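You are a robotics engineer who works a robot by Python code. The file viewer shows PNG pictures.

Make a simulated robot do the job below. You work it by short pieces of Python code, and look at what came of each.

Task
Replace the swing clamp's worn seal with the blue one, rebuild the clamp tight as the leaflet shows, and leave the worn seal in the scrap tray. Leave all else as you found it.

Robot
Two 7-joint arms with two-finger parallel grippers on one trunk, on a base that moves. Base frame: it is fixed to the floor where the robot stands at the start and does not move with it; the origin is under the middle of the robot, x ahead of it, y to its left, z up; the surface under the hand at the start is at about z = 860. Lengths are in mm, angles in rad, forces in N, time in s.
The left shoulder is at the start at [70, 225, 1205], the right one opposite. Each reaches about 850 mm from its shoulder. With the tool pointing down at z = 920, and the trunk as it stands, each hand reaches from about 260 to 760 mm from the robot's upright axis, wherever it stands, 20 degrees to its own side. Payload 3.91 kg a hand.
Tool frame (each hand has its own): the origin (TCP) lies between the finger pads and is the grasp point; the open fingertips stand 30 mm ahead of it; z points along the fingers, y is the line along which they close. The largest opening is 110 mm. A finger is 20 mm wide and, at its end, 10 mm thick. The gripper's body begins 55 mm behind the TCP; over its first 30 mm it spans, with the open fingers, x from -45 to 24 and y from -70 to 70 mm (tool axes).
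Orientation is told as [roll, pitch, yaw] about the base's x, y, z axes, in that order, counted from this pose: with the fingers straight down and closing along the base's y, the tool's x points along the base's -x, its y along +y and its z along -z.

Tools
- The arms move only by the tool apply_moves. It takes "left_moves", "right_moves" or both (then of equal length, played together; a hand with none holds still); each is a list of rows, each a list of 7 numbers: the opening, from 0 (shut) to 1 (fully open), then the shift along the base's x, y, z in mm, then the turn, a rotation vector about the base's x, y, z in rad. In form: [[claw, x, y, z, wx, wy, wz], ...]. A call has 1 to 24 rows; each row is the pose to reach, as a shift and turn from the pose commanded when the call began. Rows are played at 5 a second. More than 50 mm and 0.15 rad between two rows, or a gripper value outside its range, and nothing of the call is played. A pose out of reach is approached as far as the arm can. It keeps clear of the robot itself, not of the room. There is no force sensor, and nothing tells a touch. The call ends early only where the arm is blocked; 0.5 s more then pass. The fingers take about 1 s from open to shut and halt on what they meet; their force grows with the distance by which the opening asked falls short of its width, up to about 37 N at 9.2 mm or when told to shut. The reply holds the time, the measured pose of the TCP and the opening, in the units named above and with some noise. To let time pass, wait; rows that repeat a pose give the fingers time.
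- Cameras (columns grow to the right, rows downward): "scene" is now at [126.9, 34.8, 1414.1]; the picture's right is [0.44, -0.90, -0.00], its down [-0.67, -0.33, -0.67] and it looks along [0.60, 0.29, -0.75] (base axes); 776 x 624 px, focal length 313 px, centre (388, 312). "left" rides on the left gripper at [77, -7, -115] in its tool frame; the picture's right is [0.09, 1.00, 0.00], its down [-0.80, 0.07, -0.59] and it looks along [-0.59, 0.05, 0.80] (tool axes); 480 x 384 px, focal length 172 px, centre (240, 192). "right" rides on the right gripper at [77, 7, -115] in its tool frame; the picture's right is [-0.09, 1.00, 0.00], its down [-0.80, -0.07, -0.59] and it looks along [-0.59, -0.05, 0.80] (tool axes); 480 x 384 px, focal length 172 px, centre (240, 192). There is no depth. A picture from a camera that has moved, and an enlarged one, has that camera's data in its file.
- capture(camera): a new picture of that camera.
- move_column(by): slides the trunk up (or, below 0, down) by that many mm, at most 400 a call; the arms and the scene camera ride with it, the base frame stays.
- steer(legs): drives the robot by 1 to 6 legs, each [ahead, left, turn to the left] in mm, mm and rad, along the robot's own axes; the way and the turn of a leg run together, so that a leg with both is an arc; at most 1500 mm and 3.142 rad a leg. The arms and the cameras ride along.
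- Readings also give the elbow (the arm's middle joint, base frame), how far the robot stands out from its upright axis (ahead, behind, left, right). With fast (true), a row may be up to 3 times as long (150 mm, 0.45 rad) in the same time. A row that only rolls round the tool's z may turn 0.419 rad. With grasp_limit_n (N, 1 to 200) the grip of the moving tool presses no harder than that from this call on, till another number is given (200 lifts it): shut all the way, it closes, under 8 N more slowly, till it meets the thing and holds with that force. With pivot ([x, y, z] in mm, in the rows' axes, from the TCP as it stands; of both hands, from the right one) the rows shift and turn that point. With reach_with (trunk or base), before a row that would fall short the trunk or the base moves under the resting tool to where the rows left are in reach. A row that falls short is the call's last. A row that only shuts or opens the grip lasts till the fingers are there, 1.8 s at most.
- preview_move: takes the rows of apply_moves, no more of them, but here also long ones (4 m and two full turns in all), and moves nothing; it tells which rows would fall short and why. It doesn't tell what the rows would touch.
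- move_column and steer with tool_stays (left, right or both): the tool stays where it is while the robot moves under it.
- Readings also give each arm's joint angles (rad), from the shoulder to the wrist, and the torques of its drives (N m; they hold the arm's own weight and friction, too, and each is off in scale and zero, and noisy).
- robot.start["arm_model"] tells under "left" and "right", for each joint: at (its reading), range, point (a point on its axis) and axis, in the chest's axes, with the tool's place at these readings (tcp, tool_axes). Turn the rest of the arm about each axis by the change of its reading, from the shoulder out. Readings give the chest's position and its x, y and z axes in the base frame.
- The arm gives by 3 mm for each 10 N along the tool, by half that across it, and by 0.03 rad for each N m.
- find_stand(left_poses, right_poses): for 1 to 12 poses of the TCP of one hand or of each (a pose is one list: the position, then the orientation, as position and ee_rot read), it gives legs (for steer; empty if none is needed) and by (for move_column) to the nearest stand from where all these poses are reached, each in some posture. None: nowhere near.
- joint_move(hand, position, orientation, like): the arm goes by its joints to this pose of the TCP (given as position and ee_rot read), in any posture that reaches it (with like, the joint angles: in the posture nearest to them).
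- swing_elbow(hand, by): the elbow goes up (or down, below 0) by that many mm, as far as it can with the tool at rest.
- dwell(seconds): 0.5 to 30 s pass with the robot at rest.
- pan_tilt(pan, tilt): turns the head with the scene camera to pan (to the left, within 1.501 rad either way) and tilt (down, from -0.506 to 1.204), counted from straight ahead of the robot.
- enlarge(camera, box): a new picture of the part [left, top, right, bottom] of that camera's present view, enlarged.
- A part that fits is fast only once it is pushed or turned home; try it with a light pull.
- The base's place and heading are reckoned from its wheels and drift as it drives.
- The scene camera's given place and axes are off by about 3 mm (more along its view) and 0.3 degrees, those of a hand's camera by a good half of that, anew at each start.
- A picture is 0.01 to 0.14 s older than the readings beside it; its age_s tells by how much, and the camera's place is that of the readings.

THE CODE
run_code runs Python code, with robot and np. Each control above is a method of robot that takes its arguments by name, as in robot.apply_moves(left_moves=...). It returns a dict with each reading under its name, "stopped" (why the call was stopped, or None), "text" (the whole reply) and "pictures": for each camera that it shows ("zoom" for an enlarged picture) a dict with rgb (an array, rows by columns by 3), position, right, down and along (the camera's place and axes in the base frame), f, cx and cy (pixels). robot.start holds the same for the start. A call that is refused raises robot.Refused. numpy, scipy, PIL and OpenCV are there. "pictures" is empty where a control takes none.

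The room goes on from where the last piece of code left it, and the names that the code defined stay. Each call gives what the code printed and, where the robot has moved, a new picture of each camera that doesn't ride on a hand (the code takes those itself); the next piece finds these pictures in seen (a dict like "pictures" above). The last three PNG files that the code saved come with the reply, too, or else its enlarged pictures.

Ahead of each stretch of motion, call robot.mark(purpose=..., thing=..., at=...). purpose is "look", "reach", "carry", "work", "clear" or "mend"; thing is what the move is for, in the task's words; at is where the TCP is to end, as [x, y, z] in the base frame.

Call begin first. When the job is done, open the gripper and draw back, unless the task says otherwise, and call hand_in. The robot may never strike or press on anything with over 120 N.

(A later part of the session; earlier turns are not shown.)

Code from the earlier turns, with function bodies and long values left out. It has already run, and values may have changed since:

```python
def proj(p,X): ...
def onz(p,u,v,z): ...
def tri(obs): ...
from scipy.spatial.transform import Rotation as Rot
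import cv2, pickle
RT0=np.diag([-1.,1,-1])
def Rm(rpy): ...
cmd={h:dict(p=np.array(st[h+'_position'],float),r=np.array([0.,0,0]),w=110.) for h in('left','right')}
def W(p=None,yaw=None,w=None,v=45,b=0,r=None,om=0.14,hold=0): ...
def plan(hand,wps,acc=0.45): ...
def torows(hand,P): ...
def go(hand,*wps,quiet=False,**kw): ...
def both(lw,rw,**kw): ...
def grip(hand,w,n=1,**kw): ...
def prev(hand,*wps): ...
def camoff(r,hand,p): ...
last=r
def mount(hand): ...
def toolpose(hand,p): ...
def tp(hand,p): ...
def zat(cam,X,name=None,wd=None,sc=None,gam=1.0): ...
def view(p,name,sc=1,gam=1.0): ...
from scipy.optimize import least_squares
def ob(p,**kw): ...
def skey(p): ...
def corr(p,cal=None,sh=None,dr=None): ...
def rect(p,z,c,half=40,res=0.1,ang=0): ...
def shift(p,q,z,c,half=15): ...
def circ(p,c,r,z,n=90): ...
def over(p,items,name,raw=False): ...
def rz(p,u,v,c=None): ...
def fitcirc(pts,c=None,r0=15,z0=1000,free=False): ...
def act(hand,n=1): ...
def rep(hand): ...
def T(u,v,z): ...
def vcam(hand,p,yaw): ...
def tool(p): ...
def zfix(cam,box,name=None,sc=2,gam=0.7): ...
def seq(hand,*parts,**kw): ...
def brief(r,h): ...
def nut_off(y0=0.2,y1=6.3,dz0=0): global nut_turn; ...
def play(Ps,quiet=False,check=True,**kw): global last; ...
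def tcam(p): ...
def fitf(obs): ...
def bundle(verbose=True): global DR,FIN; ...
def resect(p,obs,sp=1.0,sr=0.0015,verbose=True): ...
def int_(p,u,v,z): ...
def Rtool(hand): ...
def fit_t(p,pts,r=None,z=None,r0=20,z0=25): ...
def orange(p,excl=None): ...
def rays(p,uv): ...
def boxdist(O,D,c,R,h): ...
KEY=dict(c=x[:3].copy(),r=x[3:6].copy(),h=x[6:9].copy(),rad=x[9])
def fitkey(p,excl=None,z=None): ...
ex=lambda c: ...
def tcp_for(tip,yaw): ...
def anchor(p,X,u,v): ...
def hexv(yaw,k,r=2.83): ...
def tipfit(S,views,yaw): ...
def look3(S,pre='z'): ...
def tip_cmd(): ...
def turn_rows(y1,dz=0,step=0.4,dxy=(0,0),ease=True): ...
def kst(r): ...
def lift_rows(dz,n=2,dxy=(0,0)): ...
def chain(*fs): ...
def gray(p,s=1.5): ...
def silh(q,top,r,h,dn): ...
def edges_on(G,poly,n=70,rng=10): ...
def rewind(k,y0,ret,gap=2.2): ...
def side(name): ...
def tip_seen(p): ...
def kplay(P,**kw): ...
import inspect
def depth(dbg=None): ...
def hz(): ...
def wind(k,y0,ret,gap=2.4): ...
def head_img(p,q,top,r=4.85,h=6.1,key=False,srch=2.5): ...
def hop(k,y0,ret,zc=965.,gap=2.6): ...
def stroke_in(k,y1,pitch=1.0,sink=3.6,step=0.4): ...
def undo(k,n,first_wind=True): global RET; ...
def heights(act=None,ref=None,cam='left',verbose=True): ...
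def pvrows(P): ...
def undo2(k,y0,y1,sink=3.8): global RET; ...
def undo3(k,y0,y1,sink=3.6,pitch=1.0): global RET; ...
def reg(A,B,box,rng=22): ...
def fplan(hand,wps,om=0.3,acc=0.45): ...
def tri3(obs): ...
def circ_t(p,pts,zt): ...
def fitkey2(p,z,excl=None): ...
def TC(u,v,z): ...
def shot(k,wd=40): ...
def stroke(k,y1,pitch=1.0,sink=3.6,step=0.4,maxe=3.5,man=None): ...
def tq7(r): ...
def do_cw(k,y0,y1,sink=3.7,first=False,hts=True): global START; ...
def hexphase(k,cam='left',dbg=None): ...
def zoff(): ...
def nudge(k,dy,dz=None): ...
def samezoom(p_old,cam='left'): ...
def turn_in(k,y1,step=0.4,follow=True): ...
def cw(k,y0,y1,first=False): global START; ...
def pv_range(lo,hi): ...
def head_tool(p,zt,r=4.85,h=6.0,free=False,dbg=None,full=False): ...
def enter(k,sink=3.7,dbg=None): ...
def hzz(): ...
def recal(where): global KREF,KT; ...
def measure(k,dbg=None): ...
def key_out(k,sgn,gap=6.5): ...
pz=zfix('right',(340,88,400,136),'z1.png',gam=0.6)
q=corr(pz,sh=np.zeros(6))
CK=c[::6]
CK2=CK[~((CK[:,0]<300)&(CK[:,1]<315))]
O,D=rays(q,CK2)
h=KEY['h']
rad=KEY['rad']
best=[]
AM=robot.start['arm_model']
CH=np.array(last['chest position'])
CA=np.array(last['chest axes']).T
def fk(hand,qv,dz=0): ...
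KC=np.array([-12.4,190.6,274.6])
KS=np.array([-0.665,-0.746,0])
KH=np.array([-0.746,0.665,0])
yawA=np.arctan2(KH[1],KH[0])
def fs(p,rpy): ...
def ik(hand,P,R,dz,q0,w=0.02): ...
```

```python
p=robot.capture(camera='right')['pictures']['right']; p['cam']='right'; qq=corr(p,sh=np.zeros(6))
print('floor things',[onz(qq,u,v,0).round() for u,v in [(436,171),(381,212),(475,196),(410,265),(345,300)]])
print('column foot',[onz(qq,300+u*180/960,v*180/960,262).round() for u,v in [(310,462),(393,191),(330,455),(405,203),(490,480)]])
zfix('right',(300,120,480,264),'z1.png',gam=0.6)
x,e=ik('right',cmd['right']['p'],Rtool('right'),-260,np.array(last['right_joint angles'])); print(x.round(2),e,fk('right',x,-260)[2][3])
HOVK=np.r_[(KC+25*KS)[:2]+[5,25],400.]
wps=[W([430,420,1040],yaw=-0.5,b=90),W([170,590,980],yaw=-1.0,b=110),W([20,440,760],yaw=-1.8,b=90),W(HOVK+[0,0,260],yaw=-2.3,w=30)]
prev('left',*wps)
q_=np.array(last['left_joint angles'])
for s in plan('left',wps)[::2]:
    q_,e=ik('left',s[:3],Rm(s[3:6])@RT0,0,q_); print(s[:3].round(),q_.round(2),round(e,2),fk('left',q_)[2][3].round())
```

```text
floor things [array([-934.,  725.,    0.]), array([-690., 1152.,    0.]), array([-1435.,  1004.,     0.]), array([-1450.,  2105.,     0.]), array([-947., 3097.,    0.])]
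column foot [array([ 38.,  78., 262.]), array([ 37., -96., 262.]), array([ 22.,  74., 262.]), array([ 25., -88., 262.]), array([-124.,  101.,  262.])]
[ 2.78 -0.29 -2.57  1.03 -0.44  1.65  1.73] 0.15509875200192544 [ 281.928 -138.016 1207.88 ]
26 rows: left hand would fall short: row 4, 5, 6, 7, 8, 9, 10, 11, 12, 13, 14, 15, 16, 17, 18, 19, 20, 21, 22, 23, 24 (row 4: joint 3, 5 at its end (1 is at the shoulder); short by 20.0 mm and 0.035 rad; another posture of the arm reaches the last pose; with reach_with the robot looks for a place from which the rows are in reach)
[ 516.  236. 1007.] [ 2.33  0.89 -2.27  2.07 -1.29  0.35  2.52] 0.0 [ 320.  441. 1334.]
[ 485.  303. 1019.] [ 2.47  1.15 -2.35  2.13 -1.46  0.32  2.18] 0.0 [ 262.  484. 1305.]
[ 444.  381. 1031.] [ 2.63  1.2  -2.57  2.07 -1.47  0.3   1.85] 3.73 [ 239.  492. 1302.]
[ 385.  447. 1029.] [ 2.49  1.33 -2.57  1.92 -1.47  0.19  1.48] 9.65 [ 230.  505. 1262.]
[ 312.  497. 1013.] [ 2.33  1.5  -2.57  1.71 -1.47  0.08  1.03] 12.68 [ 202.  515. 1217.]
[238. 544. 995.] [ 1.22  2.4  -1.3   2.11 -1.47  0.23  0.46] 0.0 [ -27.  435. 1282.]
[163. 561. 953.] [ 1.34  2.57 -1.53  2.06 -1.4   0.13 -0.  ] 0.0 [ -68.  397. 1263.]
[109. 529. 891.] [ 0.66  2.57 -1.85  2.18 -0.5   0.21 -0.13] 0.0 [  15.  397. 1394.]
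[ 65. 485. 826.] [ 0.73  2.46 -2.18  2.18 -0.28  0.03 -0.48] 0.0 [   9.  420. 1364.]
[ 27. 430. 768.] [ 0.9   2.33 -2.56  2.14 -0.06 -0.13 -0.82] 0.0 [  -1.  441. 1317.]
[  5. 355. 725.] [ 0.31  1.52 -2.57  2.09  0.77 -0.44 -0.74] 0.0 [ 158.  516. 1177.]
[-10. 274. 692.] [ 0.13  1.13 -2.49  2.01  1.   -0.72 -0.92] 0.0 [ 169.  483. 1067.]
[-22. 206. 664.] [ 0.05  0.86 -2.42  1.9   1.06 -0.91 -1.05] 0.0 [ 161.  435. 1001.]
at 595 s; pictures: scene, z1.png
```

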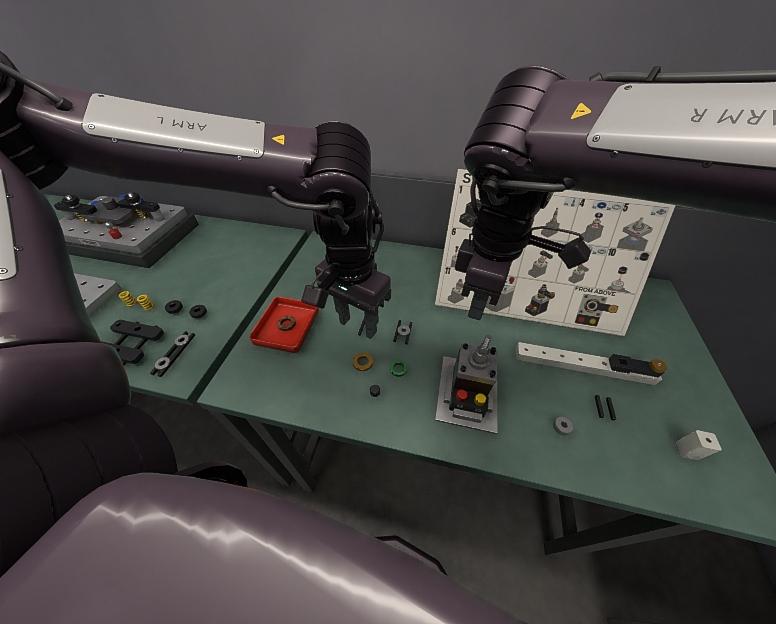

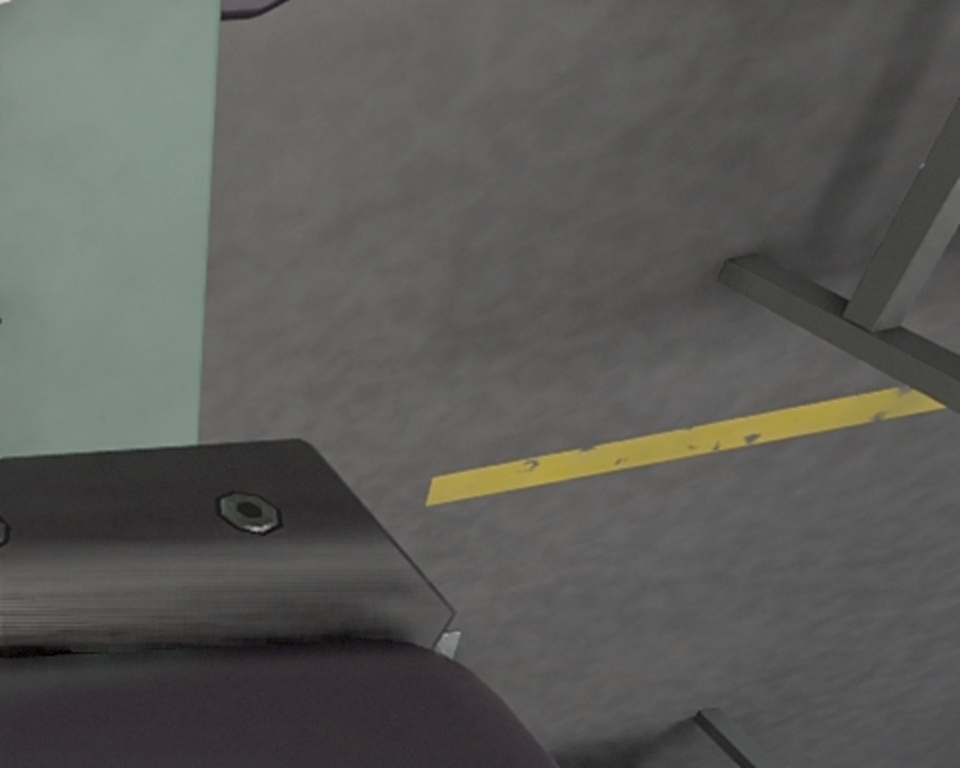

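```python
def eul(tilt,yaw,near=None):
    """tool-down at this yaw, then leaned by the rotation vector tilt (base axes)"""
    e=Rot.from_matrix(Rot.from_rotvec(tilt).as_matrix()@Rm([0,0,yaw])).as_euler('xyz'); e[2]+=2*np.pi*np.round((yaw-e[2])/2/np.pi); return e
def trace(hand,P,dz=0,every=2):
    q_=np.array(last[hand+'_joint angles'])
    for i,s in enumerate(P):
        q_,e=ik(hand,s[:3],Rm(s[3:6])@RT0,dz,q_)
        if i%every==0 or i==len(P)-1: print(s[:3].round(),q_.round(2),round(e,2),fk(hand,q_,dz)[2][3].round())
HOVK=np.r_[(KC+25*KS)[:2]+[5,25],400.]; DZ=-250
wl=[W([470,470,1000],r=eul([0.35,-0.2,0],-0.5),b=100),W([190,690,970],r=eul([0.7,0,0],-1.1),b=120),W([30,540,720],r=eul([0.35,0.1,0],-1.8),b=100),W(HOVK-[0,0,DZ],r=[0,0,-2.3],w=30)]
prev('left',*wl); trace('left',plan('left',wl))
wr=[W([565,-50,1070],b=30,w=25),W([540,-140,1015],w=40)]
prev('right',*wr)
x,e=ik('right',np.array([540,-140,1015]),Rtool('right'),DZ,np.array(last['right_joint angles'])); print(x.round(2),e,fk('right',x,DZ)[2][3])
```

```text
30 rows: left hand would fall short: row 4, 5, 6, 7, 8, 9, 10, 11, 12, 13, 14, 15, 16, 17, 18, 19, 20, 21, 22, 23, 24 (row 4: joint 3, 5 at its end (1 is at the shoulder); short by 39.0 mm and 0.087 rad; another posture of the arm reaches the last pose; with reach_with the robot looks for a place from which the rows are in reach)
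[ 518.  237. 1005.] [ 2.32  0.88 -2.28  2.07 -1.29  0.34  2.52] 0.0 [ 324.  438. 1336.]
[ 503.  309. 1003.] [ 2.43  1.02 -2.4   2.11 -1.41  0.22  2.26] 0.0 [ 287.  466. 1324.]
[ 484.  396. 1001.] [ 2.55  1.19 -2.57  2.1  -1.47 -0.01  1.94] 1.51 [ 249.  491. 1299.]
[445. 476. 997.] [ 2.48  1.41 -2.57  1.97 -1.47 -0.29  1.53] 5.78 [ 216.  511. 1242.]
[383. 539. 991.] [ 1.03  1.98 -1.07  2.18 -1.47 -0.27  1.15] 0.0 [  83.  499. 1268.]
[313. 594. 983.] [ 1.03  2.21 -1.25  2.19 -1.28 -0.32  0.78] 0.0 [  28.  469. 1296.]
[241. 644. 971.] [ 1.03  2.41 -1.46  2.15 -1.   -0.4   0.36] 0.0 [ -13.  432. 1316.]
[168. 656. 925.] [ 1.03  2.54 -1.77  2.12 -0.63 -0.41 -0.1 ] 0.0 [ -39.  402. 1325.]
[119. 624. 860.] [ 1.04  2.53 -2.05  2.09 -0.4  -0.37 -0.4 ] 0.0 [ -41.  404. 1319.]
[ 77. 584. 794.] [ 1.07  2.43 -2.31  2.02 -0.23 -0.38 -0.64] 0.0 [ -31.  425. 1299.]
[ 39. 529. 735.] [ 0.81  1.99 -2.57  1.97  0.21 -0.44 -0.59] 0.0 [  73.  495. 1272.]
[ 16. 451. 702.] [ 0.45  1.56 -2.57  1.96  0.6  -0.61 -0.58] 0.0 [ 157.  517. 1187.]
[  2. 364. 684.] [ 0.28  1.27 -2.57  1.96  0.87 -0.75 -0.73] 0.0 [ 178.  500. 1107.]
[-11. 278. 667.] [ 0.17  1.   -2.54  1.92  1.02 -0.87 -0.88] 0.0 [ 179.  463. 1035.]
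[-23. 207. 652.] [ 0.11  0.81 -2.49  1.86  1.03 -0.95 -0.95] 0.0 [175. 424. 990.]
[-24. 197. 650.] [ 0.11  0.78 -2.49  1.85  1.02 -0.96 -0.96] 0.0 [174. 419. 985.]
7 rows: every row is in reach
[ 2.79  0.25 -2.32  1.55 -1.47  1.15  0.85] 2.9784536206548053e-05 [ 279.304 -292.23  1229.566]
at 595 s; pictures: scene
```

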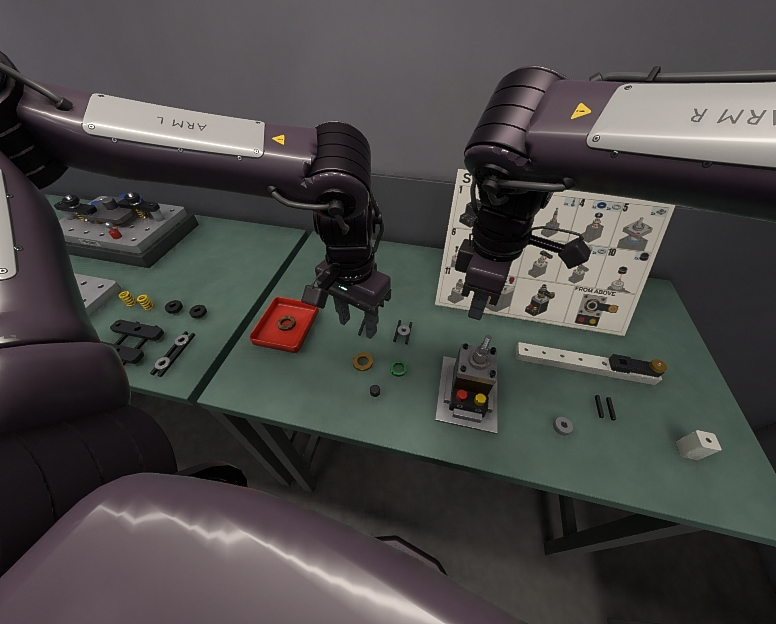

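```python
from scipy.interpolate import CubicSpline
qa=np.array(last['left_joint angles'])
qg,e=ik('left',HOVK-[0,0,DZ],Rm([0,0,-2.3])@RT0,0,np.array([-0.3,0.9,-1.9,1.85,0.9,-0.8,-1.3])); print(qg.round(2),e)
edge=lambda y:393-(y-85)*0.229
def clear(P,R,pts):
    X=[P+R@v for v in ([0,30,30],[0,-30,30],[24,70,-55],[24,-70,-55],[-45,70,-55],[-45,-70,-55],[100,0,-105])]+[pts[5],pts[3]]
    return min(max(edge(x[1])-x[0],x[2]-885)-(55 if i>6 else 0) for i,x in enumerate(X))
def jpath(qs,n=200):
    qs=np.array(qs); t=np.r_[0,np.cumsum(np.linalg.norm(np.diff(qs[:,:4],axis=0),axis=1))]; return CubicSpline(t,qs,bc_type='natural')(np.linspace(0,t[-1],n))
for qb,qc in [([1.45,1.45,-1.45,1.95,-1.0,0.1,1.5],[0.45,1.55,-1.55,1.8,0,-0.3,0.1]),([1.5,1.3,-1.45,1.9,-0.9,0.1,1.5],[0.5,1.5,-1.45,1.8,0,-0.3,0.1]),([1.4,1.6,-1.4,1.9,-1.0,0.1,1.4],[0.35,1.7,-1.6,1.8,0,-0.3,0.0])]:
    Q=jpath([qa,qb,qc,qg],15); print()
    for x in Q:
        P_,R_,pts=fk('left',x); print(P_.round(),R_[:,2].round(2),'elbow',pts[3].round(),'clear',round(clear(P_,R_,pts)))
```

```text
[-0.34  0.94 -1.91  1.86  0.93 -0.78 -1.24] 1.2132491731222095e-06

[ 514.  230. 1008.] [ 0.   -0.01 -1.  ] elbow [ 322.  440. 1335.] clear 93
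[ 530.  211. 1018.] [ 0.06 -0.15 -0.99] elbow [ 315.  460. 1301.] clear 99
[ 547.  209. 1029.] [ 0.14 -0.26 -0.95] elbow [ 301.  478. 1270.] clear 109
[ 565.  223. 1034.] [ 0.22 -0.34 -0.91] elbow [ 282.  492. 1243.] clear 115
[ 581.  249. 1027.] [ 0.31 -0.38 -0.87] elbow [ 258.  503. 1221.] clear 110
[ 594.  286. 1001.] [ 0.39 -0.38 -0.84] elbow [ 233.  510. 1207.] clear 88
[598. 330. 953.] [ 0.46 -0.32 -0.83] elbow [ 209.  514. 1199.] clear 43
[583. 379. 886.] [ 0.5  -0.23 -0.84] elbow [ 190.  516. 1197.] clear -30
[542. 424. 811.] [ 0.51 -0.11 -0.86] elbow [ 180.  517. 1198.] clear -111
[476. 452. 739.] [ 0.48 -0.   -0.88] elbow [ 177.  517. 1193.] clear -158
[393. 450. 678.] [ 0.43  0.07 -0.9 ] elbow [ 179.  515. 1175.] clear -125
[298. 415. 632.] [ 0.37  0.09 -0.93] elbow [ 176.  510. 1143.] clear -29
[193. 353. 607.] [ 0.28  0.07 -0.96] elbow [ 162.  499. 1102.] clear 86
[ 83. 276. 612.] [ 0.16  0.04 -0.99] elbow [ 135.  478. 1061.] clear 121
[-24. 197. 650.] [-0. -0. -1.] elbow [  96.  448. 1028.] clear 159

[ 514.  230. 1008.] [ 0.   -0.01 -1.  ] elbow [ 322.  440. 1335.] clear 93
[ 541.  199. 1021.] [ 0.08 -0.16 -0.98] elbow [ 322.  453. 1306.] clear 102
[ 567.  182. 1037.] [ 0.18 -0.3  -0.94] elbow [ 318.  466. 1278.] clear 118
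[ 595.  183. 1049.] [ 0.27 -0.4  -0.87] elbow [ 307.  479. 1251.] clear 131
[ 621.  201. 1048.] [ 0.37 -0.46 -0.81] elbow [ 291.  490. 1226.] clear 134
[ 643.  235. 1026.] [ 0.47 -0.46 -0.75] elbow [ 269.  499. 1205.] clear 117
[653. 284. 979.] [ 0.56 -0.4  -0.72] elbow [ 243.  507. 1190.] clear 68
[640. 340. 911.] [ 0.62 -0.29 -0.73] elbow [ 218.  512. 1183.] clear -5
[600. 391. 836.] [ 0.63 -0.15 -0.76] elbow [ 200.  514. 1181.] clear -87
[535. 422. 761.] [ 0.6  -0.04 -0.8 ] elbow [ 190.  515. 1176.] clear -165
[449. 423. 693.] [ 0.54  0.04 -0.84] elbow [ 186.  513. 1161.] clear -175
[345. 392. 639.] [ 0.45  0.06 -0.89] elbow [ 179.  507. 1132.] clear -63
[226. 337. 608.] [ 0.34  0.06 -0.94] elbow [ 163.  496. 1095.] clear 61
[ 99. 268. 610.] [ 0.18  0.04 -0.98] elbow [ 136.  476. 1057.] clear 117
[-24. 197. 650.] [-0. -0. -1.] elbow [  96.  448. 1028.] clear 159

[ 514.  230. 1008.] [ 0.   -0.01 -1.  ] elbow [ 322.  440. 1335.] clear 93
[ 536.  216. 1025.] [ 0.08 -0.17 -0.98] elbow [ 310.  464. 1298.] clear 106
[ 558.  225. 1043.] [ 0.18 -0.29 -0.94] elbow [ 289.  485. 1265.] clear 122
[ 577.  255. 1052.] [ 0.28 -0.35 -0.89] elbow [ 261.  500. 1238.] clear 132
[ 589.  300. 1045.] [ 0.38 -0.36 -0.85] elbow [ 230.  510. 1218.] clear 128
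[ 592.  354. 1017.] [ 0.46 -0.31 -0.83] elbow [ 197.  516. 1208.] clear 104
[580. 412. 965.] [ 0.49 -0.22 -0.84] elbow [ 169.  517. 1210.] clear 53
[544. 469. 894.] [ 0.48 -0.09 -0.87] elbow [ 149.  517. 1220.] clear -25
[484. 516. 820.] [ 0.43  0.04 -0.9 ] elbow [ 143.  515. 1232.] clear -104
[404. 541. 753.] [ 0.36  0.15 -0.92] elbow [ 150.  516. 1235.] clear -148
[319. 534. 697.] [ 0.3   0.2  -0.93] elbow [ 161.  517. 1220.] clear -80
[234. 486. 651.] [ 0.25  0.19 -0.95] elbow [ 167.  516. 1183.] clear 12
[147. 405. 622.] [ 0.19  0.14 -0.97] elbow [ 159.  508. 1131.] clear 116
[ 59. 303. 619.] [ 0.11  0.07 -0.99] elbow [ 134.  485. 1075.] clear 135
[-24. 197. 650.] [-0. -0. -1.] elbow [  96.  448. 1028.] clear 159
at 595 s; pictures: none, as the robot has not moved
```

```python
def mkfk(hand):
    m=AM[hand]; Pp=np.array(m['point']); Ax=np.array(m['axis']); Ax/=np.linalg.norm(Ax,axis=1)[:,None]; at=np.array(m['at']); tcp=np.array(m['tcp']); TA=np.array(m['tool_axes']).T
    def F(Q,dz=0):
        Q=np.atleast_2d(Q); n=len(Q); R=np.tile(np.eye(3),(n,1,1)); t=np.zeros((n,3)); pts=[]
        for i in range(7):
            pts.append(R@Pp[i]+t); Ri=Rot.from_rotvec(np.outer(Q[:,i]-at[i],Ax[i])).as_matrix(); t=t+np.einsum('nij,nj->ni',R,Pp[i]-Ri@Pp[i]); R=R@Ri
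        Wd=lambda X:X@CA.T+CH+[0,0,dz]
        return Wd(R@tcp+t),CA@R@TA,[Wd(p) for p in pts]
    return F
FL_=mkfk('left'); RG=np.array(AM['left']['range'])
TPTS=np.array([[0,30,30],[0,-30,30],[24,70,-55],[24,-70,-55],[-45,70,-55],[-45,-70,-55],[100,0,-105],[-45,0,-110]],float)
def clears(Q,extra=None):
    P_,R_,pts=FL_(Q); X=[(P_+R_@v,0) for v in (TPTS if extra is None else np.vstack([TPTS,extra]))]+[(pts[5],50),(pts[3],60),((pts[3]+pts[5])/2,50)]; out=[]
    for x,r in X:
        a=(edge(x[:,1])-x[:,0])*0.975; b=x[:,2]-np.where(x[:,1]>480,950,890); tb=np.where((a>0)&(b>0),np.hypot(a,b),np.maximum(a,b))-r
        d=np.abs(x-[60,-10,900])-[170,130,700]; body=np.linalg.norm(np.maximum(d,0),axis=1)+np.minimum(d.max(1),0)-r
        out+= [tb,body+35]
    return np.array(out)
def optpath(qs,N=12,extra=None,margin=70):
    Q0=jpath(qs,N); wq=np.array([1,1,0.8,0.8,0.5,0.5,0.3])
    def f(x):
        Q=np.vstack([Q0[0],x.reshape(-1,7),Q0[-1]]); Qm=np.vstack([Q[1:-1],(Q[1:]+Q[:-1])/2]); P_=FL_(Q)[0]
        return np.r_[(np.diff(Q,axis=0)*wq).ravel(),np.diff(P_,axis=0).ravel()/350,(2*np.diff(Q,2,axis=0)*wq).ravel(),np.minimum(clears(Qm,extra)-margin,0).ravel()/25]
    lo=np.tile(RG[:,0]+0.15,N-2); hi=np.tile(RG[:,1]-0.15,N-2)
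    s=least_squares(f,np.clip(Q0[1:-1].ravel(),lo+1e-3,hi-1e-3),bounds=(lo,hi),max_nfev=60); return np.vstack([Q0[0],s.x.reshape(-1,7),Q0[-1]]),s.cost
SOL=[]
for via in ([[1.4,1.7,-1.3,2.1,-1.2,0,1.5],[0.9,2.3,-1.5,2.0,-0.6,-0.2,0.3],[0.2,1.7,-2.0,1.9,0.4,-0.5,-0.6]],[[1.3,0.9,-1.0,2.0,-0.6,0.3,1.8],[0.2,0.7,0.3,1.7,0,0,0.8],[-0.5,0.7,-0.4,1.4,0.3,-0.3,-0.3]],[[1.4,1.3,-1.3,2.2,-0.8,0.3,1.5],[0.2,1.3,-1.0,2.1,0,0,0.3]]):
    Q,c_=optpath([qa]+via+[qg]); SOL.append(Q); print('cost',round(c_,2)); P_,R_,pts=FL_(Q); cl=clears(Q).min(0)
    for i in range(len(Q)): print(Q[i].round(2),P_[i].round(),R_[i][:,2].round(1),'elbow',pts[3][i].round(),round(cl[i]))
```

```text
cost 2.22
[ 2.33  0.89 -2.26  2.08 -1.29  0.36  2.55] [ 514.  230. 1008.] [ 0. -0. -1.] elbow [ 322.  440. 1335.] 88
[ 2.12  1.27 -1.99  2.16 -1.32  0.04  2.55] [ 538.  270. 1008.] [ 0.3 -0.1 -1. ] elbow [ 261.  498. 1255.] 85
[ 1.91  1.62 -1.72  2.24 -1.32 -0.25  2.54] [ 537.  364. 1022.] [ 0.5  0.1 -0.9] elbow [ 173.  517. 1206.] 102
[ 1.69  1.92 -1.49  2.32 -1.31 -0.51  2.49] [ 487.  480. 1042.] [ 0.6  0.4 -0.7] elbow [  84.  506. 1198.] 70
[ 1.45  2.16 -1.34  2.36 -1.31 -0.72  2.4 ] [ 396.  573. 1057.] [ 0.4  0.7 -0.6] elbow [  17.  477. 1230.] 81
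[ 1.17  2.34 -1.28  2.36 -1.32 -0.87  2.22] [ 296.  631. 1070.] [ 0.1  0.9 -0.5] elbow [ -11.  446. 1287.] 85
[ 0.88  2.42 -1.33  2.36 -1.32 -0.95  1.92] [ 213.  647. 1056.] [-0.1  0.9 -0.4] elbow [   6.  431. 1345.] 68
[ 0.57  2.31 -1.52  2.36 -1.16 -0.91  1.41] [139. 606. 961.] [-0.3  0.8 -0.5] elbow [  66.  453. 1363.] 70
[ 0.31  2.06 -1.67  2.32 -0.8  -0.85  0.8 ] [ 82. 528. 849.] [-0.4  0.6 -0.7] elbow [ 127.  491. 1323.] 119
[ 0.07  1.73 -1.78  2.22 -0.29 -0.82  0.14] [ 38. 424. 747.] [-0.3  0.3 -0.9] elbow [ 160.  516. 1233.] 175
[-0.14  1.35 -1.86  2.06  0.3  -0.8  -0.54] [  3. 309. 674.] [-0.2  0.1 -1. ] elbow [ 149.  505. 1123.] 149
[-0.34  0.94 -1.91  1.86  0.93 -0.78 -1.24] [-24. 197. 650.] [ 0. -0. -1.] elbow [  96.  448. 1028.] 32
cost 1.33
[ 2.33  0.89 -2.26  2.08 -1.29  0.36  2.55] [ 514.  230. 1008.] [ 0. -0. -1.] elbow [ 322.  440. 1335.] 88
[ 2.11  1.18 -2.11  2.12 -1.14  0.64  2.62] [ 458.  179. 1000.] [-0.2 -0.5 -0.8] elbow [ 284.  487. 1265.] 70
[ 1.88  1.44 -1.98  2.19 -0.99  0.91  2.67] [ 407.  163. 1019.] [-0.3 -0.8 -0.5] elbow [ 223.  512. 1216.] 87
[ 1.63  1.68 -1.87  2.27 -0.86  1.12  2.71] [ 357.  171. 1037.] [-0.3 -0.9 -0.2] elbow [ 154.  517. 1200.] 78
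[ 1.36  1.87 -1.82  2.34 -0.74  1.22  2.67] [ 311.  184. 1034.] [-0.3 -1.  -0.1] elbow [  98.  509. 1216.] 74
[ 1.08  1.99 -1.8   2.36 -0.61  1.16  2.47] [ 279.  196. 1000.] [-0.1 -1.  -0.1] elbow [  73.  499. 1252.] 75
[ 0.8   2.01 -1.81  2.36 -0.43  0.97  2.1 ] [248. 201. 943.] [-0.  -1.  -0.2] elbow [  85.  497. 1280.] 70
[ 0.53  1.91 -1.85  2.31 -0.2   0.71  1.61] [213. 208. 868.] [ 0.  -0.9 -0.4] elbow [ 120.  506. 1275.] 82
[ 0.28  1.74 -1.9   2.23  0.06  0.39  1.02] [166. 217. 788.] [ 0.1 -0.8 -0.6] elbow [ 151.  516. 1236.] 92
[ 0.05  1.52 -1.92  2.12  0.35  0.02  0.35] [111. 227. 716.] [ 0.1 -0.6 -0.8] elbow [ 161.  515. 1172.] 110
[-0.15  1.26 -1.93  1.99  0.65 -0.38 -0.41] [ 49. 231. 664.] [ 0.1 -0.3 -1. ] elbow [ 143.  496. 1098.] 112
[-0.34  0.94 -1.91  1.86  0.93 -0.78 -1.24] [-24. 197. 650.] [ 0. -0. -1.] elbow [  96.  448. 1028.] 32
cost 2.18
[ 2.33  0.89 -2.26  2.08 -1.29  0.36  2.55] [ 514.  230. 1008.] [ 0. -0. -1.] elbow [ 322.  440. 1335.] 88
[ 2.12  0.93 -2.14  2.11 -0.82  0.44  2.43] [ 510.   95. 1000.] [-0.  -0.5 -0.9] elbow [ 337.  446. 1299.] 70
[ 1.87  0.95 -2.07  2.15 -0.34  0.48  2.3 ] [ 473.   -4. 1020.] [-0.1 -0.8 -0.5] elbow [ 350.  450. 1253.] 92
[ 1.58  0.94 -2.03  2.21  0.13  0.5   2.16] [ 426.  -59. 1063.] [-0.2 -1.  -0.1] elbow [ 357.  449. 1200.] 107
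[ 1.28  0.92 -2.    2.29  0.56  0.53  1.99] [ 389.  -64. 1115.] [-0.1 -0.9  0.4] elbow [ 352.  444. 1142.] 104
[ 0.97  0.91 -1.98  2.36  0.93  0.58  1.78] [ 377.  -24. 1148.] [ 0.1 -0.7  0.7] elbow [ 326.  441. 1087.] 83
[ 0.67  0.98 -1.96  2.36  1.2   0.68  1.48] [ 384.   42. 1114.] [ 0.4 -0.6  0.7] elbow [ 273.  456. 1060.] 61
[ 0.4   1.23 -1.96  2.36  1.32  0.77  1.07] [ 365.  117. 1052.] [ 0.6 -0.6  0.6] elbow [ 205.  493. 1095.] 72
[ 0.18  1.43 -1.95  2.29  1.32  0.84  0.44] [318. 169. 983.] [ 0.7 -0.6  0.3] elbow [ 169.  511. 1147.] 69
[-0.05  1.43 -2.    2.17  1.27  0.62 -0.18] [241. 194. 875.] [ 0.8 -0.6 -0.2] elbow [ 155.  511. 1146.] 78
[-0.22  1.25 -1.98  2.01  1.15 -0.   -0.69] [128. 221. 728.] [ 0.5 -0.4 -0.8] elbow [ 134.  496. 1100.] 112
[-0.34  0.94 -1.91  1.86  0.93 -0.78 -1.24] [-24. 197. 650.] [ 0. -0. -1.] elbow [  96.  448. 1028.] 32
at 595 s; pictures: none, as the robot has not moved
```

```python
def jrows(hand,Q,w1=None,v=45,om=0.2,dz=0,end=None,acc=0.45):
    F=mkfk(hand); Qs=jpath(Q,400); P_,R_,_=F(Qs,dz); c=cmd[hand]; s=np.linspace(0,1,400)[:,None]
    Re=R_@RT0; d0=Rot.from_matrix(Rm(c['r'])@Re[0].T).as_rotvec(); p0=c['p']-P_[0]
    d1=np.zeros(3) if end is None else Rot.from_matrix(Rm(end[1])@Re[-1].T).as_rotvec(); p1=np.zeros(3) if end is None else end[0]-P_[-1]
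    P_=P_+(1-s)*p0+s*p1; Re=Rot.from_rotvec((1-s)*d0+s*d1).as_matrix()@Re
    dl=np.linalg.norm(np.diff(P_,axis=0),axis=1); da=Rot.from_matrix(Re[1:]@Re[:-1].transpose(0,2,1)).magnitude(); ds=np.maximum(dl/v,da/om)+1e-9
    vm=np.ones(400); vm[0]=vm[-1]=0
    for i in range(1,400): vm[i]=min(vm[i],np.sqrt(vm[i-1]**2+2*acc*ds[i-1]))
    for i in range(398,-1,-1): vm[i]=min(vm[i],np.sqrt(vm[i+1]**2+2*acc*ds[i]))
    T_=np.r_[0,np.cumsum(2*ds/np.maximum(vm[1:]+vm[:-1],1e-6))]; n=int(np.ceil(T_[-1])); idx=np.interp(np.arange(1,n+1)*T_[-1]/n,T_,np.arange(400)).round().astype(int)
    E=Rot.from_matrix(Re[idx]).as_euler('xyz'); w=np.linspace(c['w'],c['w'] if w1 is None else w1,n+1)[1:]
    if end is not None: E[-1]=end[1]
    return np.c_[P_[idx],E,w]
PL=jrows('left',SOL[1],w1=30,om=0.23,end=(HOVK-[0,0,DZ],np.array([0,0,-2.3])))
print(len(PL)); print(robot.preview_move(left_moves=torows('left',PL[:24]))['text'])
print(np.array(torows('left',PL))[:,4:].round(2))
```

```text
26
every row is in reach
[[-0.04  0.02  0.01]
 [-0.16  0.09  0.04]
 [-0.35  0.19  0.09]
 [-0.54  0.31  0.14]
 [-0.72  0.41  0.18]
 [-0.91  0.53  0.23]
 [-1.1   0.64  0.28]
 [-1.27  0.74  0.36]
 [-1.37  0.71  0.45]
 [-1.37  0.53  0.46]
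 [-1.32  0.33  0.38]
 [-1.23  0.15  0.25]
 [-1.13  0.    0.09]
 [-1.03 -0.11 -0.06]
 [-0.91 -0.21 -0.25]
 [-0.8  -0.28 -0.43]
 [-0.67 -0.33 -0.63]
 [-0.55 -0.36 -0.82]
 [-0.43 -0.37 -1.02]
 [-0.32 -0.36 -1.2 ]
 [-0.21 -0.32 -1.4 ]
 [-0.11 -0.26 -1.62]
 [-0.05 -0.19 -1.81]
 [-0.   -0.1  -2.02]
 [ 0.   -0.03 -2.16]
 [ 0.    0.   -2.2 ]]
at 595 s; pictures: scene
```

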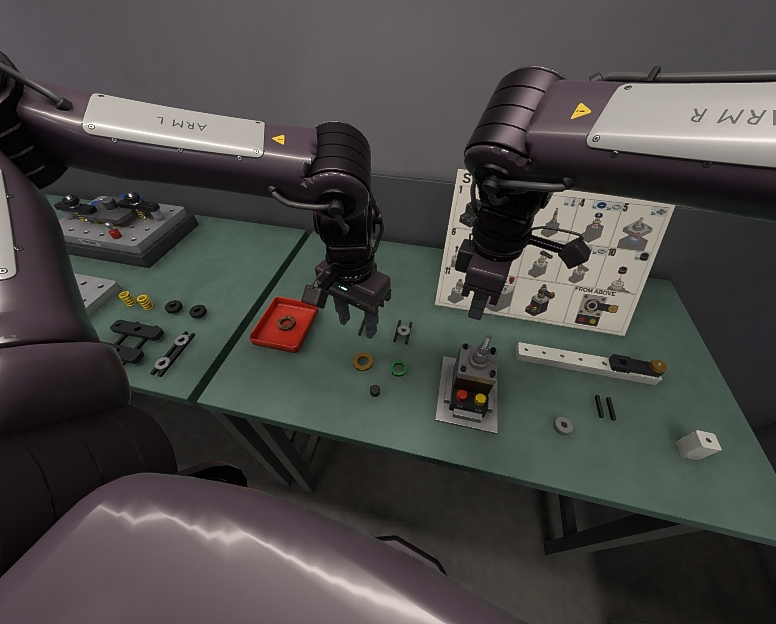

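```python
PL=jrows('left',SOL[1],w1=30,om=0.26,v=47,end=(HOVK-[0,0,DZ],np.array([0,0,-2.3]))); print(len(PL)); assert len(PL)<=24
PR=plan('right',[W([565,-50,1070],b=30,w=25),W([540,-140,1015],w=40)])
robot.mark(purpose='mend',thing='hex key',at=[float(v) for v in HOVK-[0,0,100]])
r=play({'left':PL,'right':PR},fast=True); print(r['text'])
pL=robot.capture(camera='left')['pictures']['left']; pL['cam']='left'; view(pL,'z1.png',2,0.6)
pR=robot.capture(camera='right')['pictures']['right']; pR['cam']='right'; view(pR,'z2.png',2,0.6)
pk1=zat('left',KC+25*KS,'z3.png',wd=100,sc=2,gam=0.6)
```

```text
23
left t 600.4 p [-23.9, 196.9, 649.6] d [ 0.1 -0.  -0.4] rot [-0.003, -0.005, -2.299] w 30.7 
   q [-0.134, 0.902, -2.173, 1.861, 0.979, -0.848, -1.134] tq [-5.6, 5.57, -3.97, 4.74, 0.04, -0.1, 0.03]
right t 600.4 p [538.9, -139.3, 1015.3] d [-1.1  0.7  0.3] rot [-0.003, -0.002, 1.604] w 39.6 
   q [2.234, 0.538, -2.131, 1.95, -1.183, 0.449, 1.307] tq [14.8, -1.32, 6.82, -2.97, -0.11, -0.15, -0.21]
t: 600.4
left_position: [-23.9, 196.9, 649.6]
left_ee_rot: [-0.003, -0.005, -2.299]
left_gripper_width: 30.7
left_joint angles: [-0.134, 0.902, -2.173, 1.861, 0.979, -0.848, -1.134]
left_joint torques: [-5.6, 5.57, -3.97, 4.74, 0.04, -0.1, 0.03]
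left_elbow: [126.1, 437.2, 1007.1]
right_position: [538.9, -139.3, 1015.3]
right_ee_rot: [-0.003, -0.002, 1.604]
right_gripper_width: 39.6
right_joint angles: [2.234, 0.538, -2.131, 1.95, -1.183, 0.449, 1.307]
right_joint torques: [14.8, -1.32, 6.82, -2.97, -0.11, -0.15, -0.21]
right_elbow: [379.9, -373.7, 1363.3]
left joints allow a turn about the tool's z of: [2.094, -4.538]
right joints allow a turn about the tool's z of: [1.745, -4.363]
trunk travel left (down, up): [-700.0, 240.0]
robot x, y, heading: [96.0, -11.6, -0.001]
stands out: [501.0, 265.0, 530.0, 438.0]
chest position: [97.7, -8.9, 1203.5]
chest axes: [[1.0, -0.0006, -0.0018], [0.0006, 1.0, -0.0006], [0.0018, 0.0006, 1.0]]
head pan, tilt: [0.454, 0.838]
at 600 s; pictures: scene, z1.png, z2.png, z3.png
```

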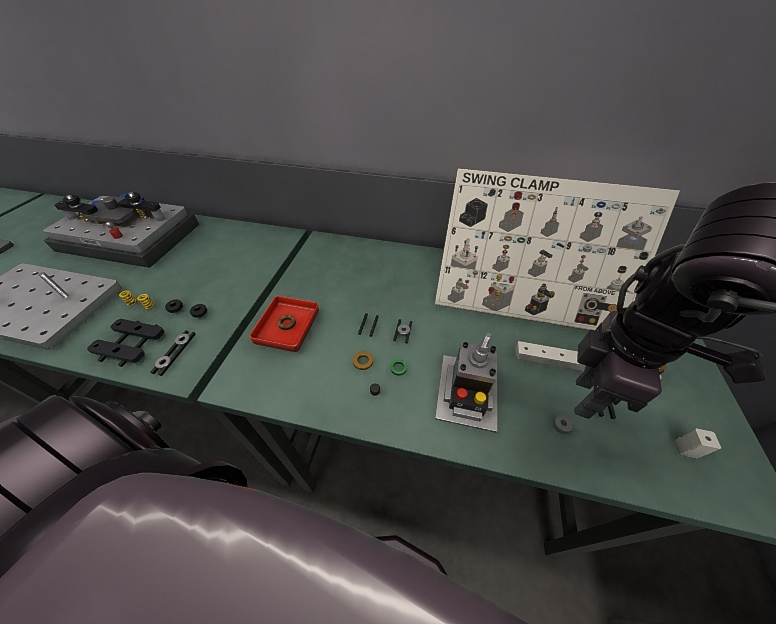

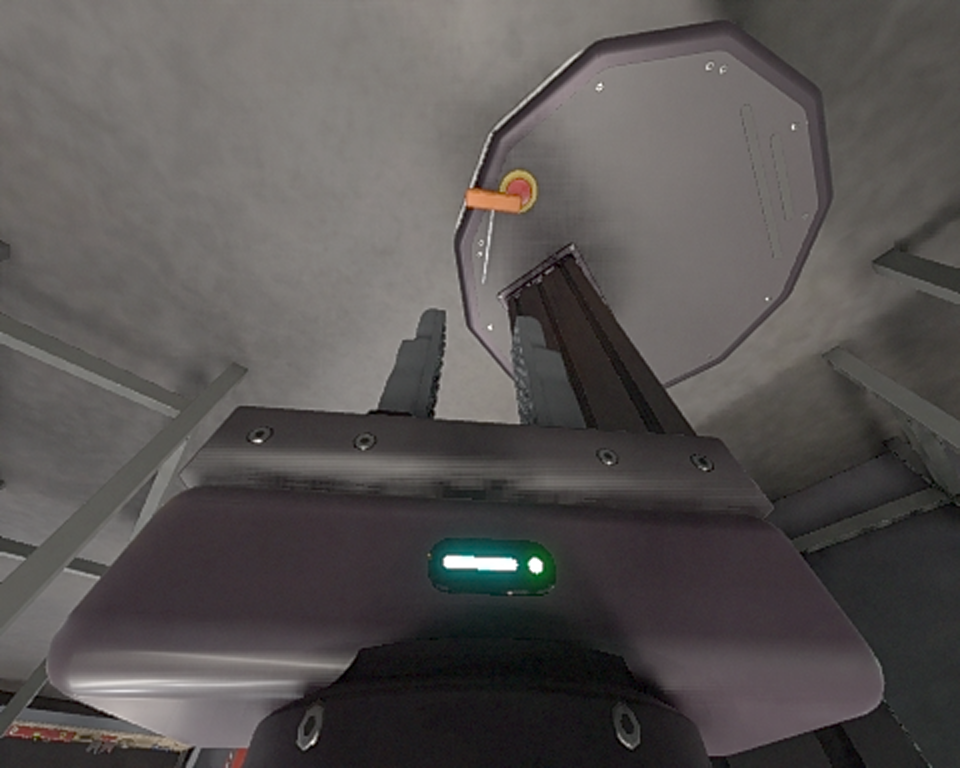

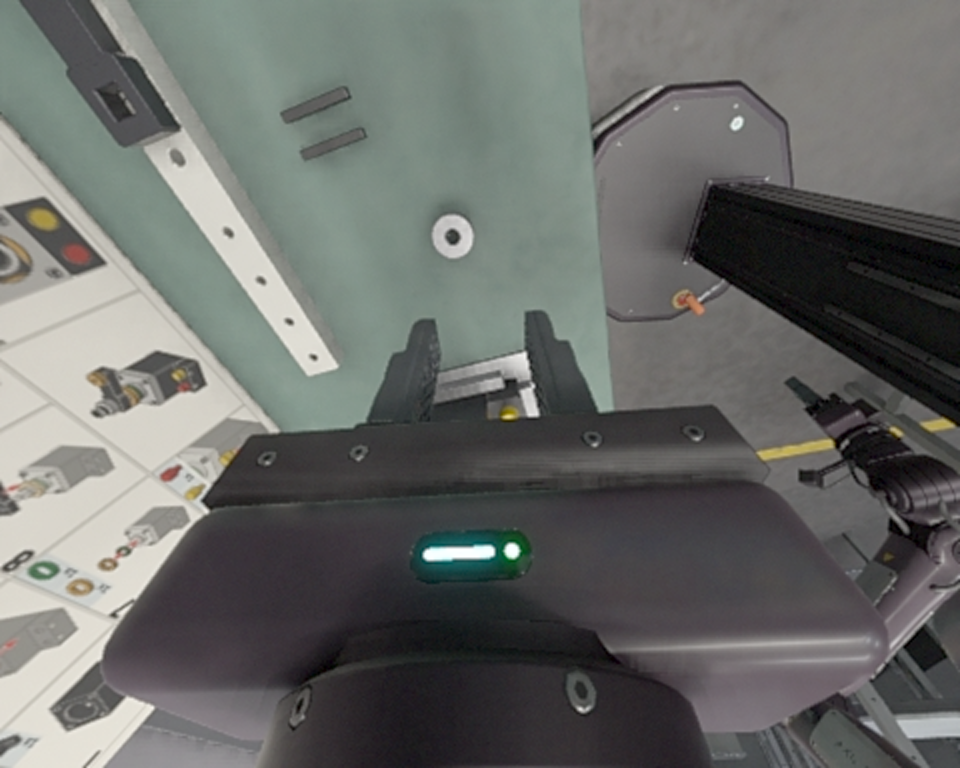

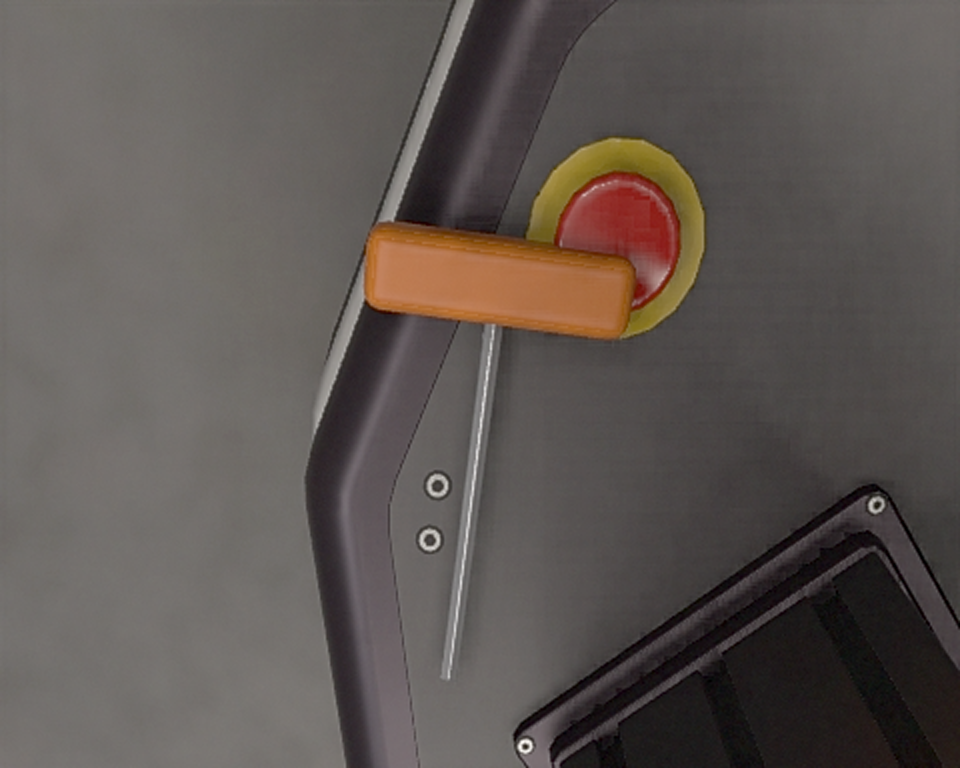

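```python
q1=corr(pk1,sh=np.zeros(6)); q0=corr(pz,sh=np.zeros(6))
print('tip',tri([(q1,446,679),(q0,709,81)]))
print('bolts',tri([(q1,438,485),(q0,524,258)]),tri([(q1,430,540),(q0,576,213)]))
print('collar',tri([(q1,617,238),(q0,247,351)]))
def contour(p):
    im=cv2.GaussianBlur(p['rgb'],(0,0),1).astype(float); m=((im[...,0]>im[...,2]*1.45)&(im[...,1]>im[...,2]*1.15)&(im[...,0]>im[...,1]*1.25)).astype(np.uint8)
    m=cv2.morphologyEx(m,cv2.MORPH_OPEN,np.ones((9,9),np.uint8)); cs,_=cv2.findContours(m,cv2.RETR_EXTERNAL,cv2.CHAIN_APPROX_NONE); c=max(cs,key=len)[:,0]+0.5; return c[::max(1,len(c)//70)]
def fitlying(views,c0,R0):
    data=[(q_,rays(q_,C),tp) for q_,C,tp in views]
    def f(x):
        R=R0@Rot.from_rotvec(x[3:]).as_matrix(); out=[]
        for q_,(O,D),tp in data:
            sc=np.linalg.norm(x[:3]-q_['position'])/1000
            out+=[(boxdist(O,D,x[:3],R,h-rad)-rad)/(0.2+0.8*sc)]
            if tp is not None: out+=[(proj(q_,x[:3]+108.8*R[:,2])-tp)/q_['f']*1000*sc/(0.1+0.4*sc)]
        return np.concatenate(out)
    s=least_squares(f,np.r_[c0,0,0,0],loss='soft_l1',x_scale=[1,1,1,.01,.01,.01]); return s.x[:3],R0@Rot.from_rotvec(s.x[3:]).as_matrix(),s.cost
h=KEY['h']; rad=KEY['rad']
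kc,kR,co=fitlying([(q1,contour(pk1),np.array([446,679])),(q0,CK2,np.array([709,81]))],best[0][1],best[0][2]); print(kc,'shaft',kR[:,2],'handle',kR[:,1],'tip',kc+108.8*kR[:,2],co)
kc1,kR1,co=fitlying([(q1,contour(pk1),np.array([446,679]))],kc,kR); print(kc1,kR1[:,2],kR1[:,1],co)
for z in (300,298,296,294,292): print(z,fs(np.r_[(kc+38*kR[:,2])[:2],z],[0,0,-2.3]),'|',fs(np.r_[(kc+22*kR[:,1])[:2],z],[0,0,-0.73]))
```

```text
tip (array([-86.4, 108.8, 274.3]), array([0.98, 0.98]))
bolts (array([-56. , 154.4, 267.8]), array([1.02, 1.02])) (array([-67.2, 143.1, 266.9]), array([0.92, 0.92]))
collar (array([ 18.9, 176.4, 267.4]), array([0.67, 0.67]))
[-11.712 187.511 275.76 ] shaft [-0.688 -0.726 -0.015] handle [-0.724  0.687 -0.059] tip [-86.538 108.544 274.088] 111.01827794348533
[-11.812 186.821 274.788] [-0.691 -0.723 -0.002] [-0.722  0.691  0.037] 12.75887374380213
300 legs: [] by: -300.0 | legs: [] by: -300.0
298 legs: [] by: -300.0 | legs: [] by: -300.0
296 legs: [] by: -300.0 | legs: [] by: -300.0
294 legs: [] by: -400.0 | legs: [] by: -400.0
292 legs: [[75.0, -75.0, 0.0]] by: -300.0 | legs: [[0.0, -75.0, 0.0]] by: -300.0
at 600 s; pictures: scene
```

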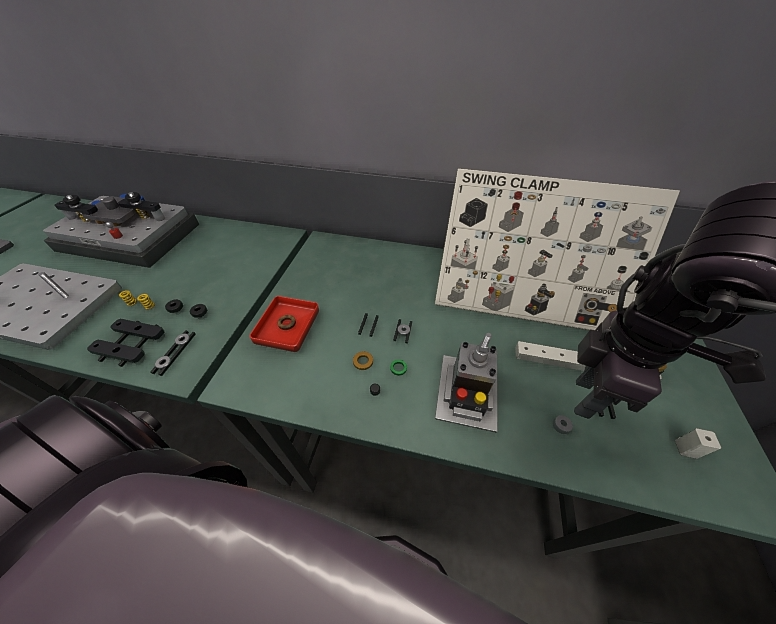

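```python
G=kc+40*kR[:,2]; YS=np.arctan2(kR[1,2],kR[0,2]); print(G,YS)
robot.mark(purpose='mend',thing='hex key',at=[float(G[0]),float(G[1]),299.])
r=robot.move_column(by=DZ,tool_stays='right'); last=r; print(r['text'])
```

```text
[-39.222 158.479 275.145] -2.3292741357467275
t: 604.8
left_position: [-25.8, 197.1, 400.1]
left_ee_rot: [-0.003, -0.005, -2.299]
left_gripper_width: 30.7
left_joint angles: [-0.141, 0.904, -2.162, 1.857, 0.972, -0.845, -1.133]
left_joint torques: [-5.9, 5.36, -3.84, 4.68, -0.04, -0.07, 0.03]
left_elbow: [126.0, 440.9, 759.2]
right_position: [539.3, -139.7, 1015.7]
right_ee_rot: [-0.002, 0.0, 1.602]
right_gripper_width: 39.6
right_joint angles: [2.798, 0.243, -2.314, 1.548, -1.461, 1.155, 0.857]
right_joint torques: [10.78, -0.07, 3.21, -6.49, -0.2, -0.05, -0.26]
right_elbow: [278.7, -292.3, 1230.6]
trunk travel left (down, up): [-450.0, 490.0]
robot x, y, heading: [96.0, -11.6, -0.001]
stands out: [501.0, 265.0, 530.0, 358.0]
chest position: [97.1, -10.2, 956.8]
chest axes: [[1.0, -0.0006, -0.0014], [0.0006, 1.0, -0.0007], [0.0014, 0.0007, 1.0]]
head pan, tilt: [0.454, 0.838]
at 605 s; pictures: scene
```

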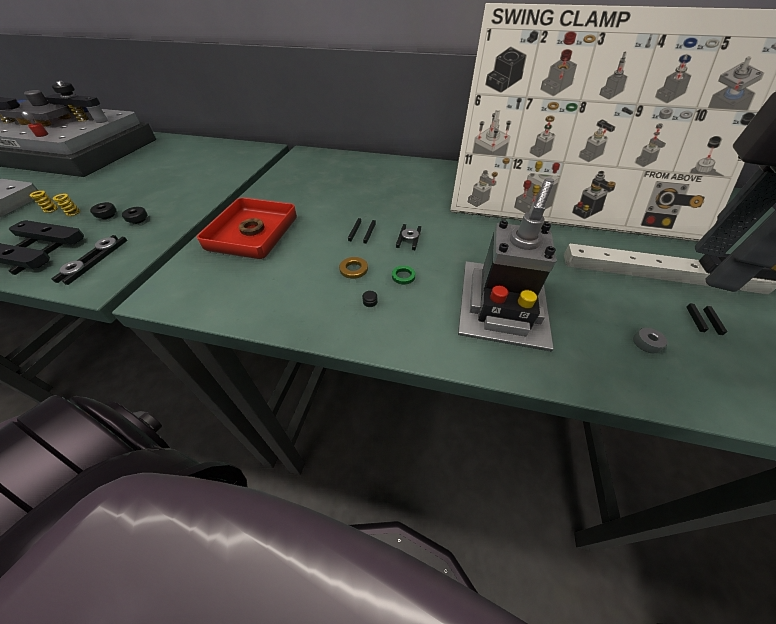

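```python
cmd['left']['p']=cmd['left']['p']+[0,0,DZ]
r=go('left',W([G[0]+1.5,G[1],345],yaw=YS,w=22,b=10,v=30),W([G[0]+1.5,G[1],324],v=15)); rep('left')
pk2=zfix('left',(160,60,320,188),'z1.png',gam=0.7)
pk3=zat('right',G+[0,0,15],'z2.png',wd=50,sc=2,gam=0.6)
```

```text
left t 606.2 p [-41.0, 159.1, 324.8] d [-3.3  0.6  0.8] rot [-0.002, -0.005, -2.329] w 22.7 
   q [-0.194, 0.693, -2.035, 1.546, 0.738, -0.836, -0.955] tq [-6.29, 4.24, -3.42, 5.11, -0.05, 0.03, 0.05]
left cam-TCP [-39.68 159.46 324.8 ] minus cmd [-1.96  0.98  0.8 ] rp [-1.  -5.3] dyaw 0.9
at 606 s; pictures: scene, z1.png, z2.png
```

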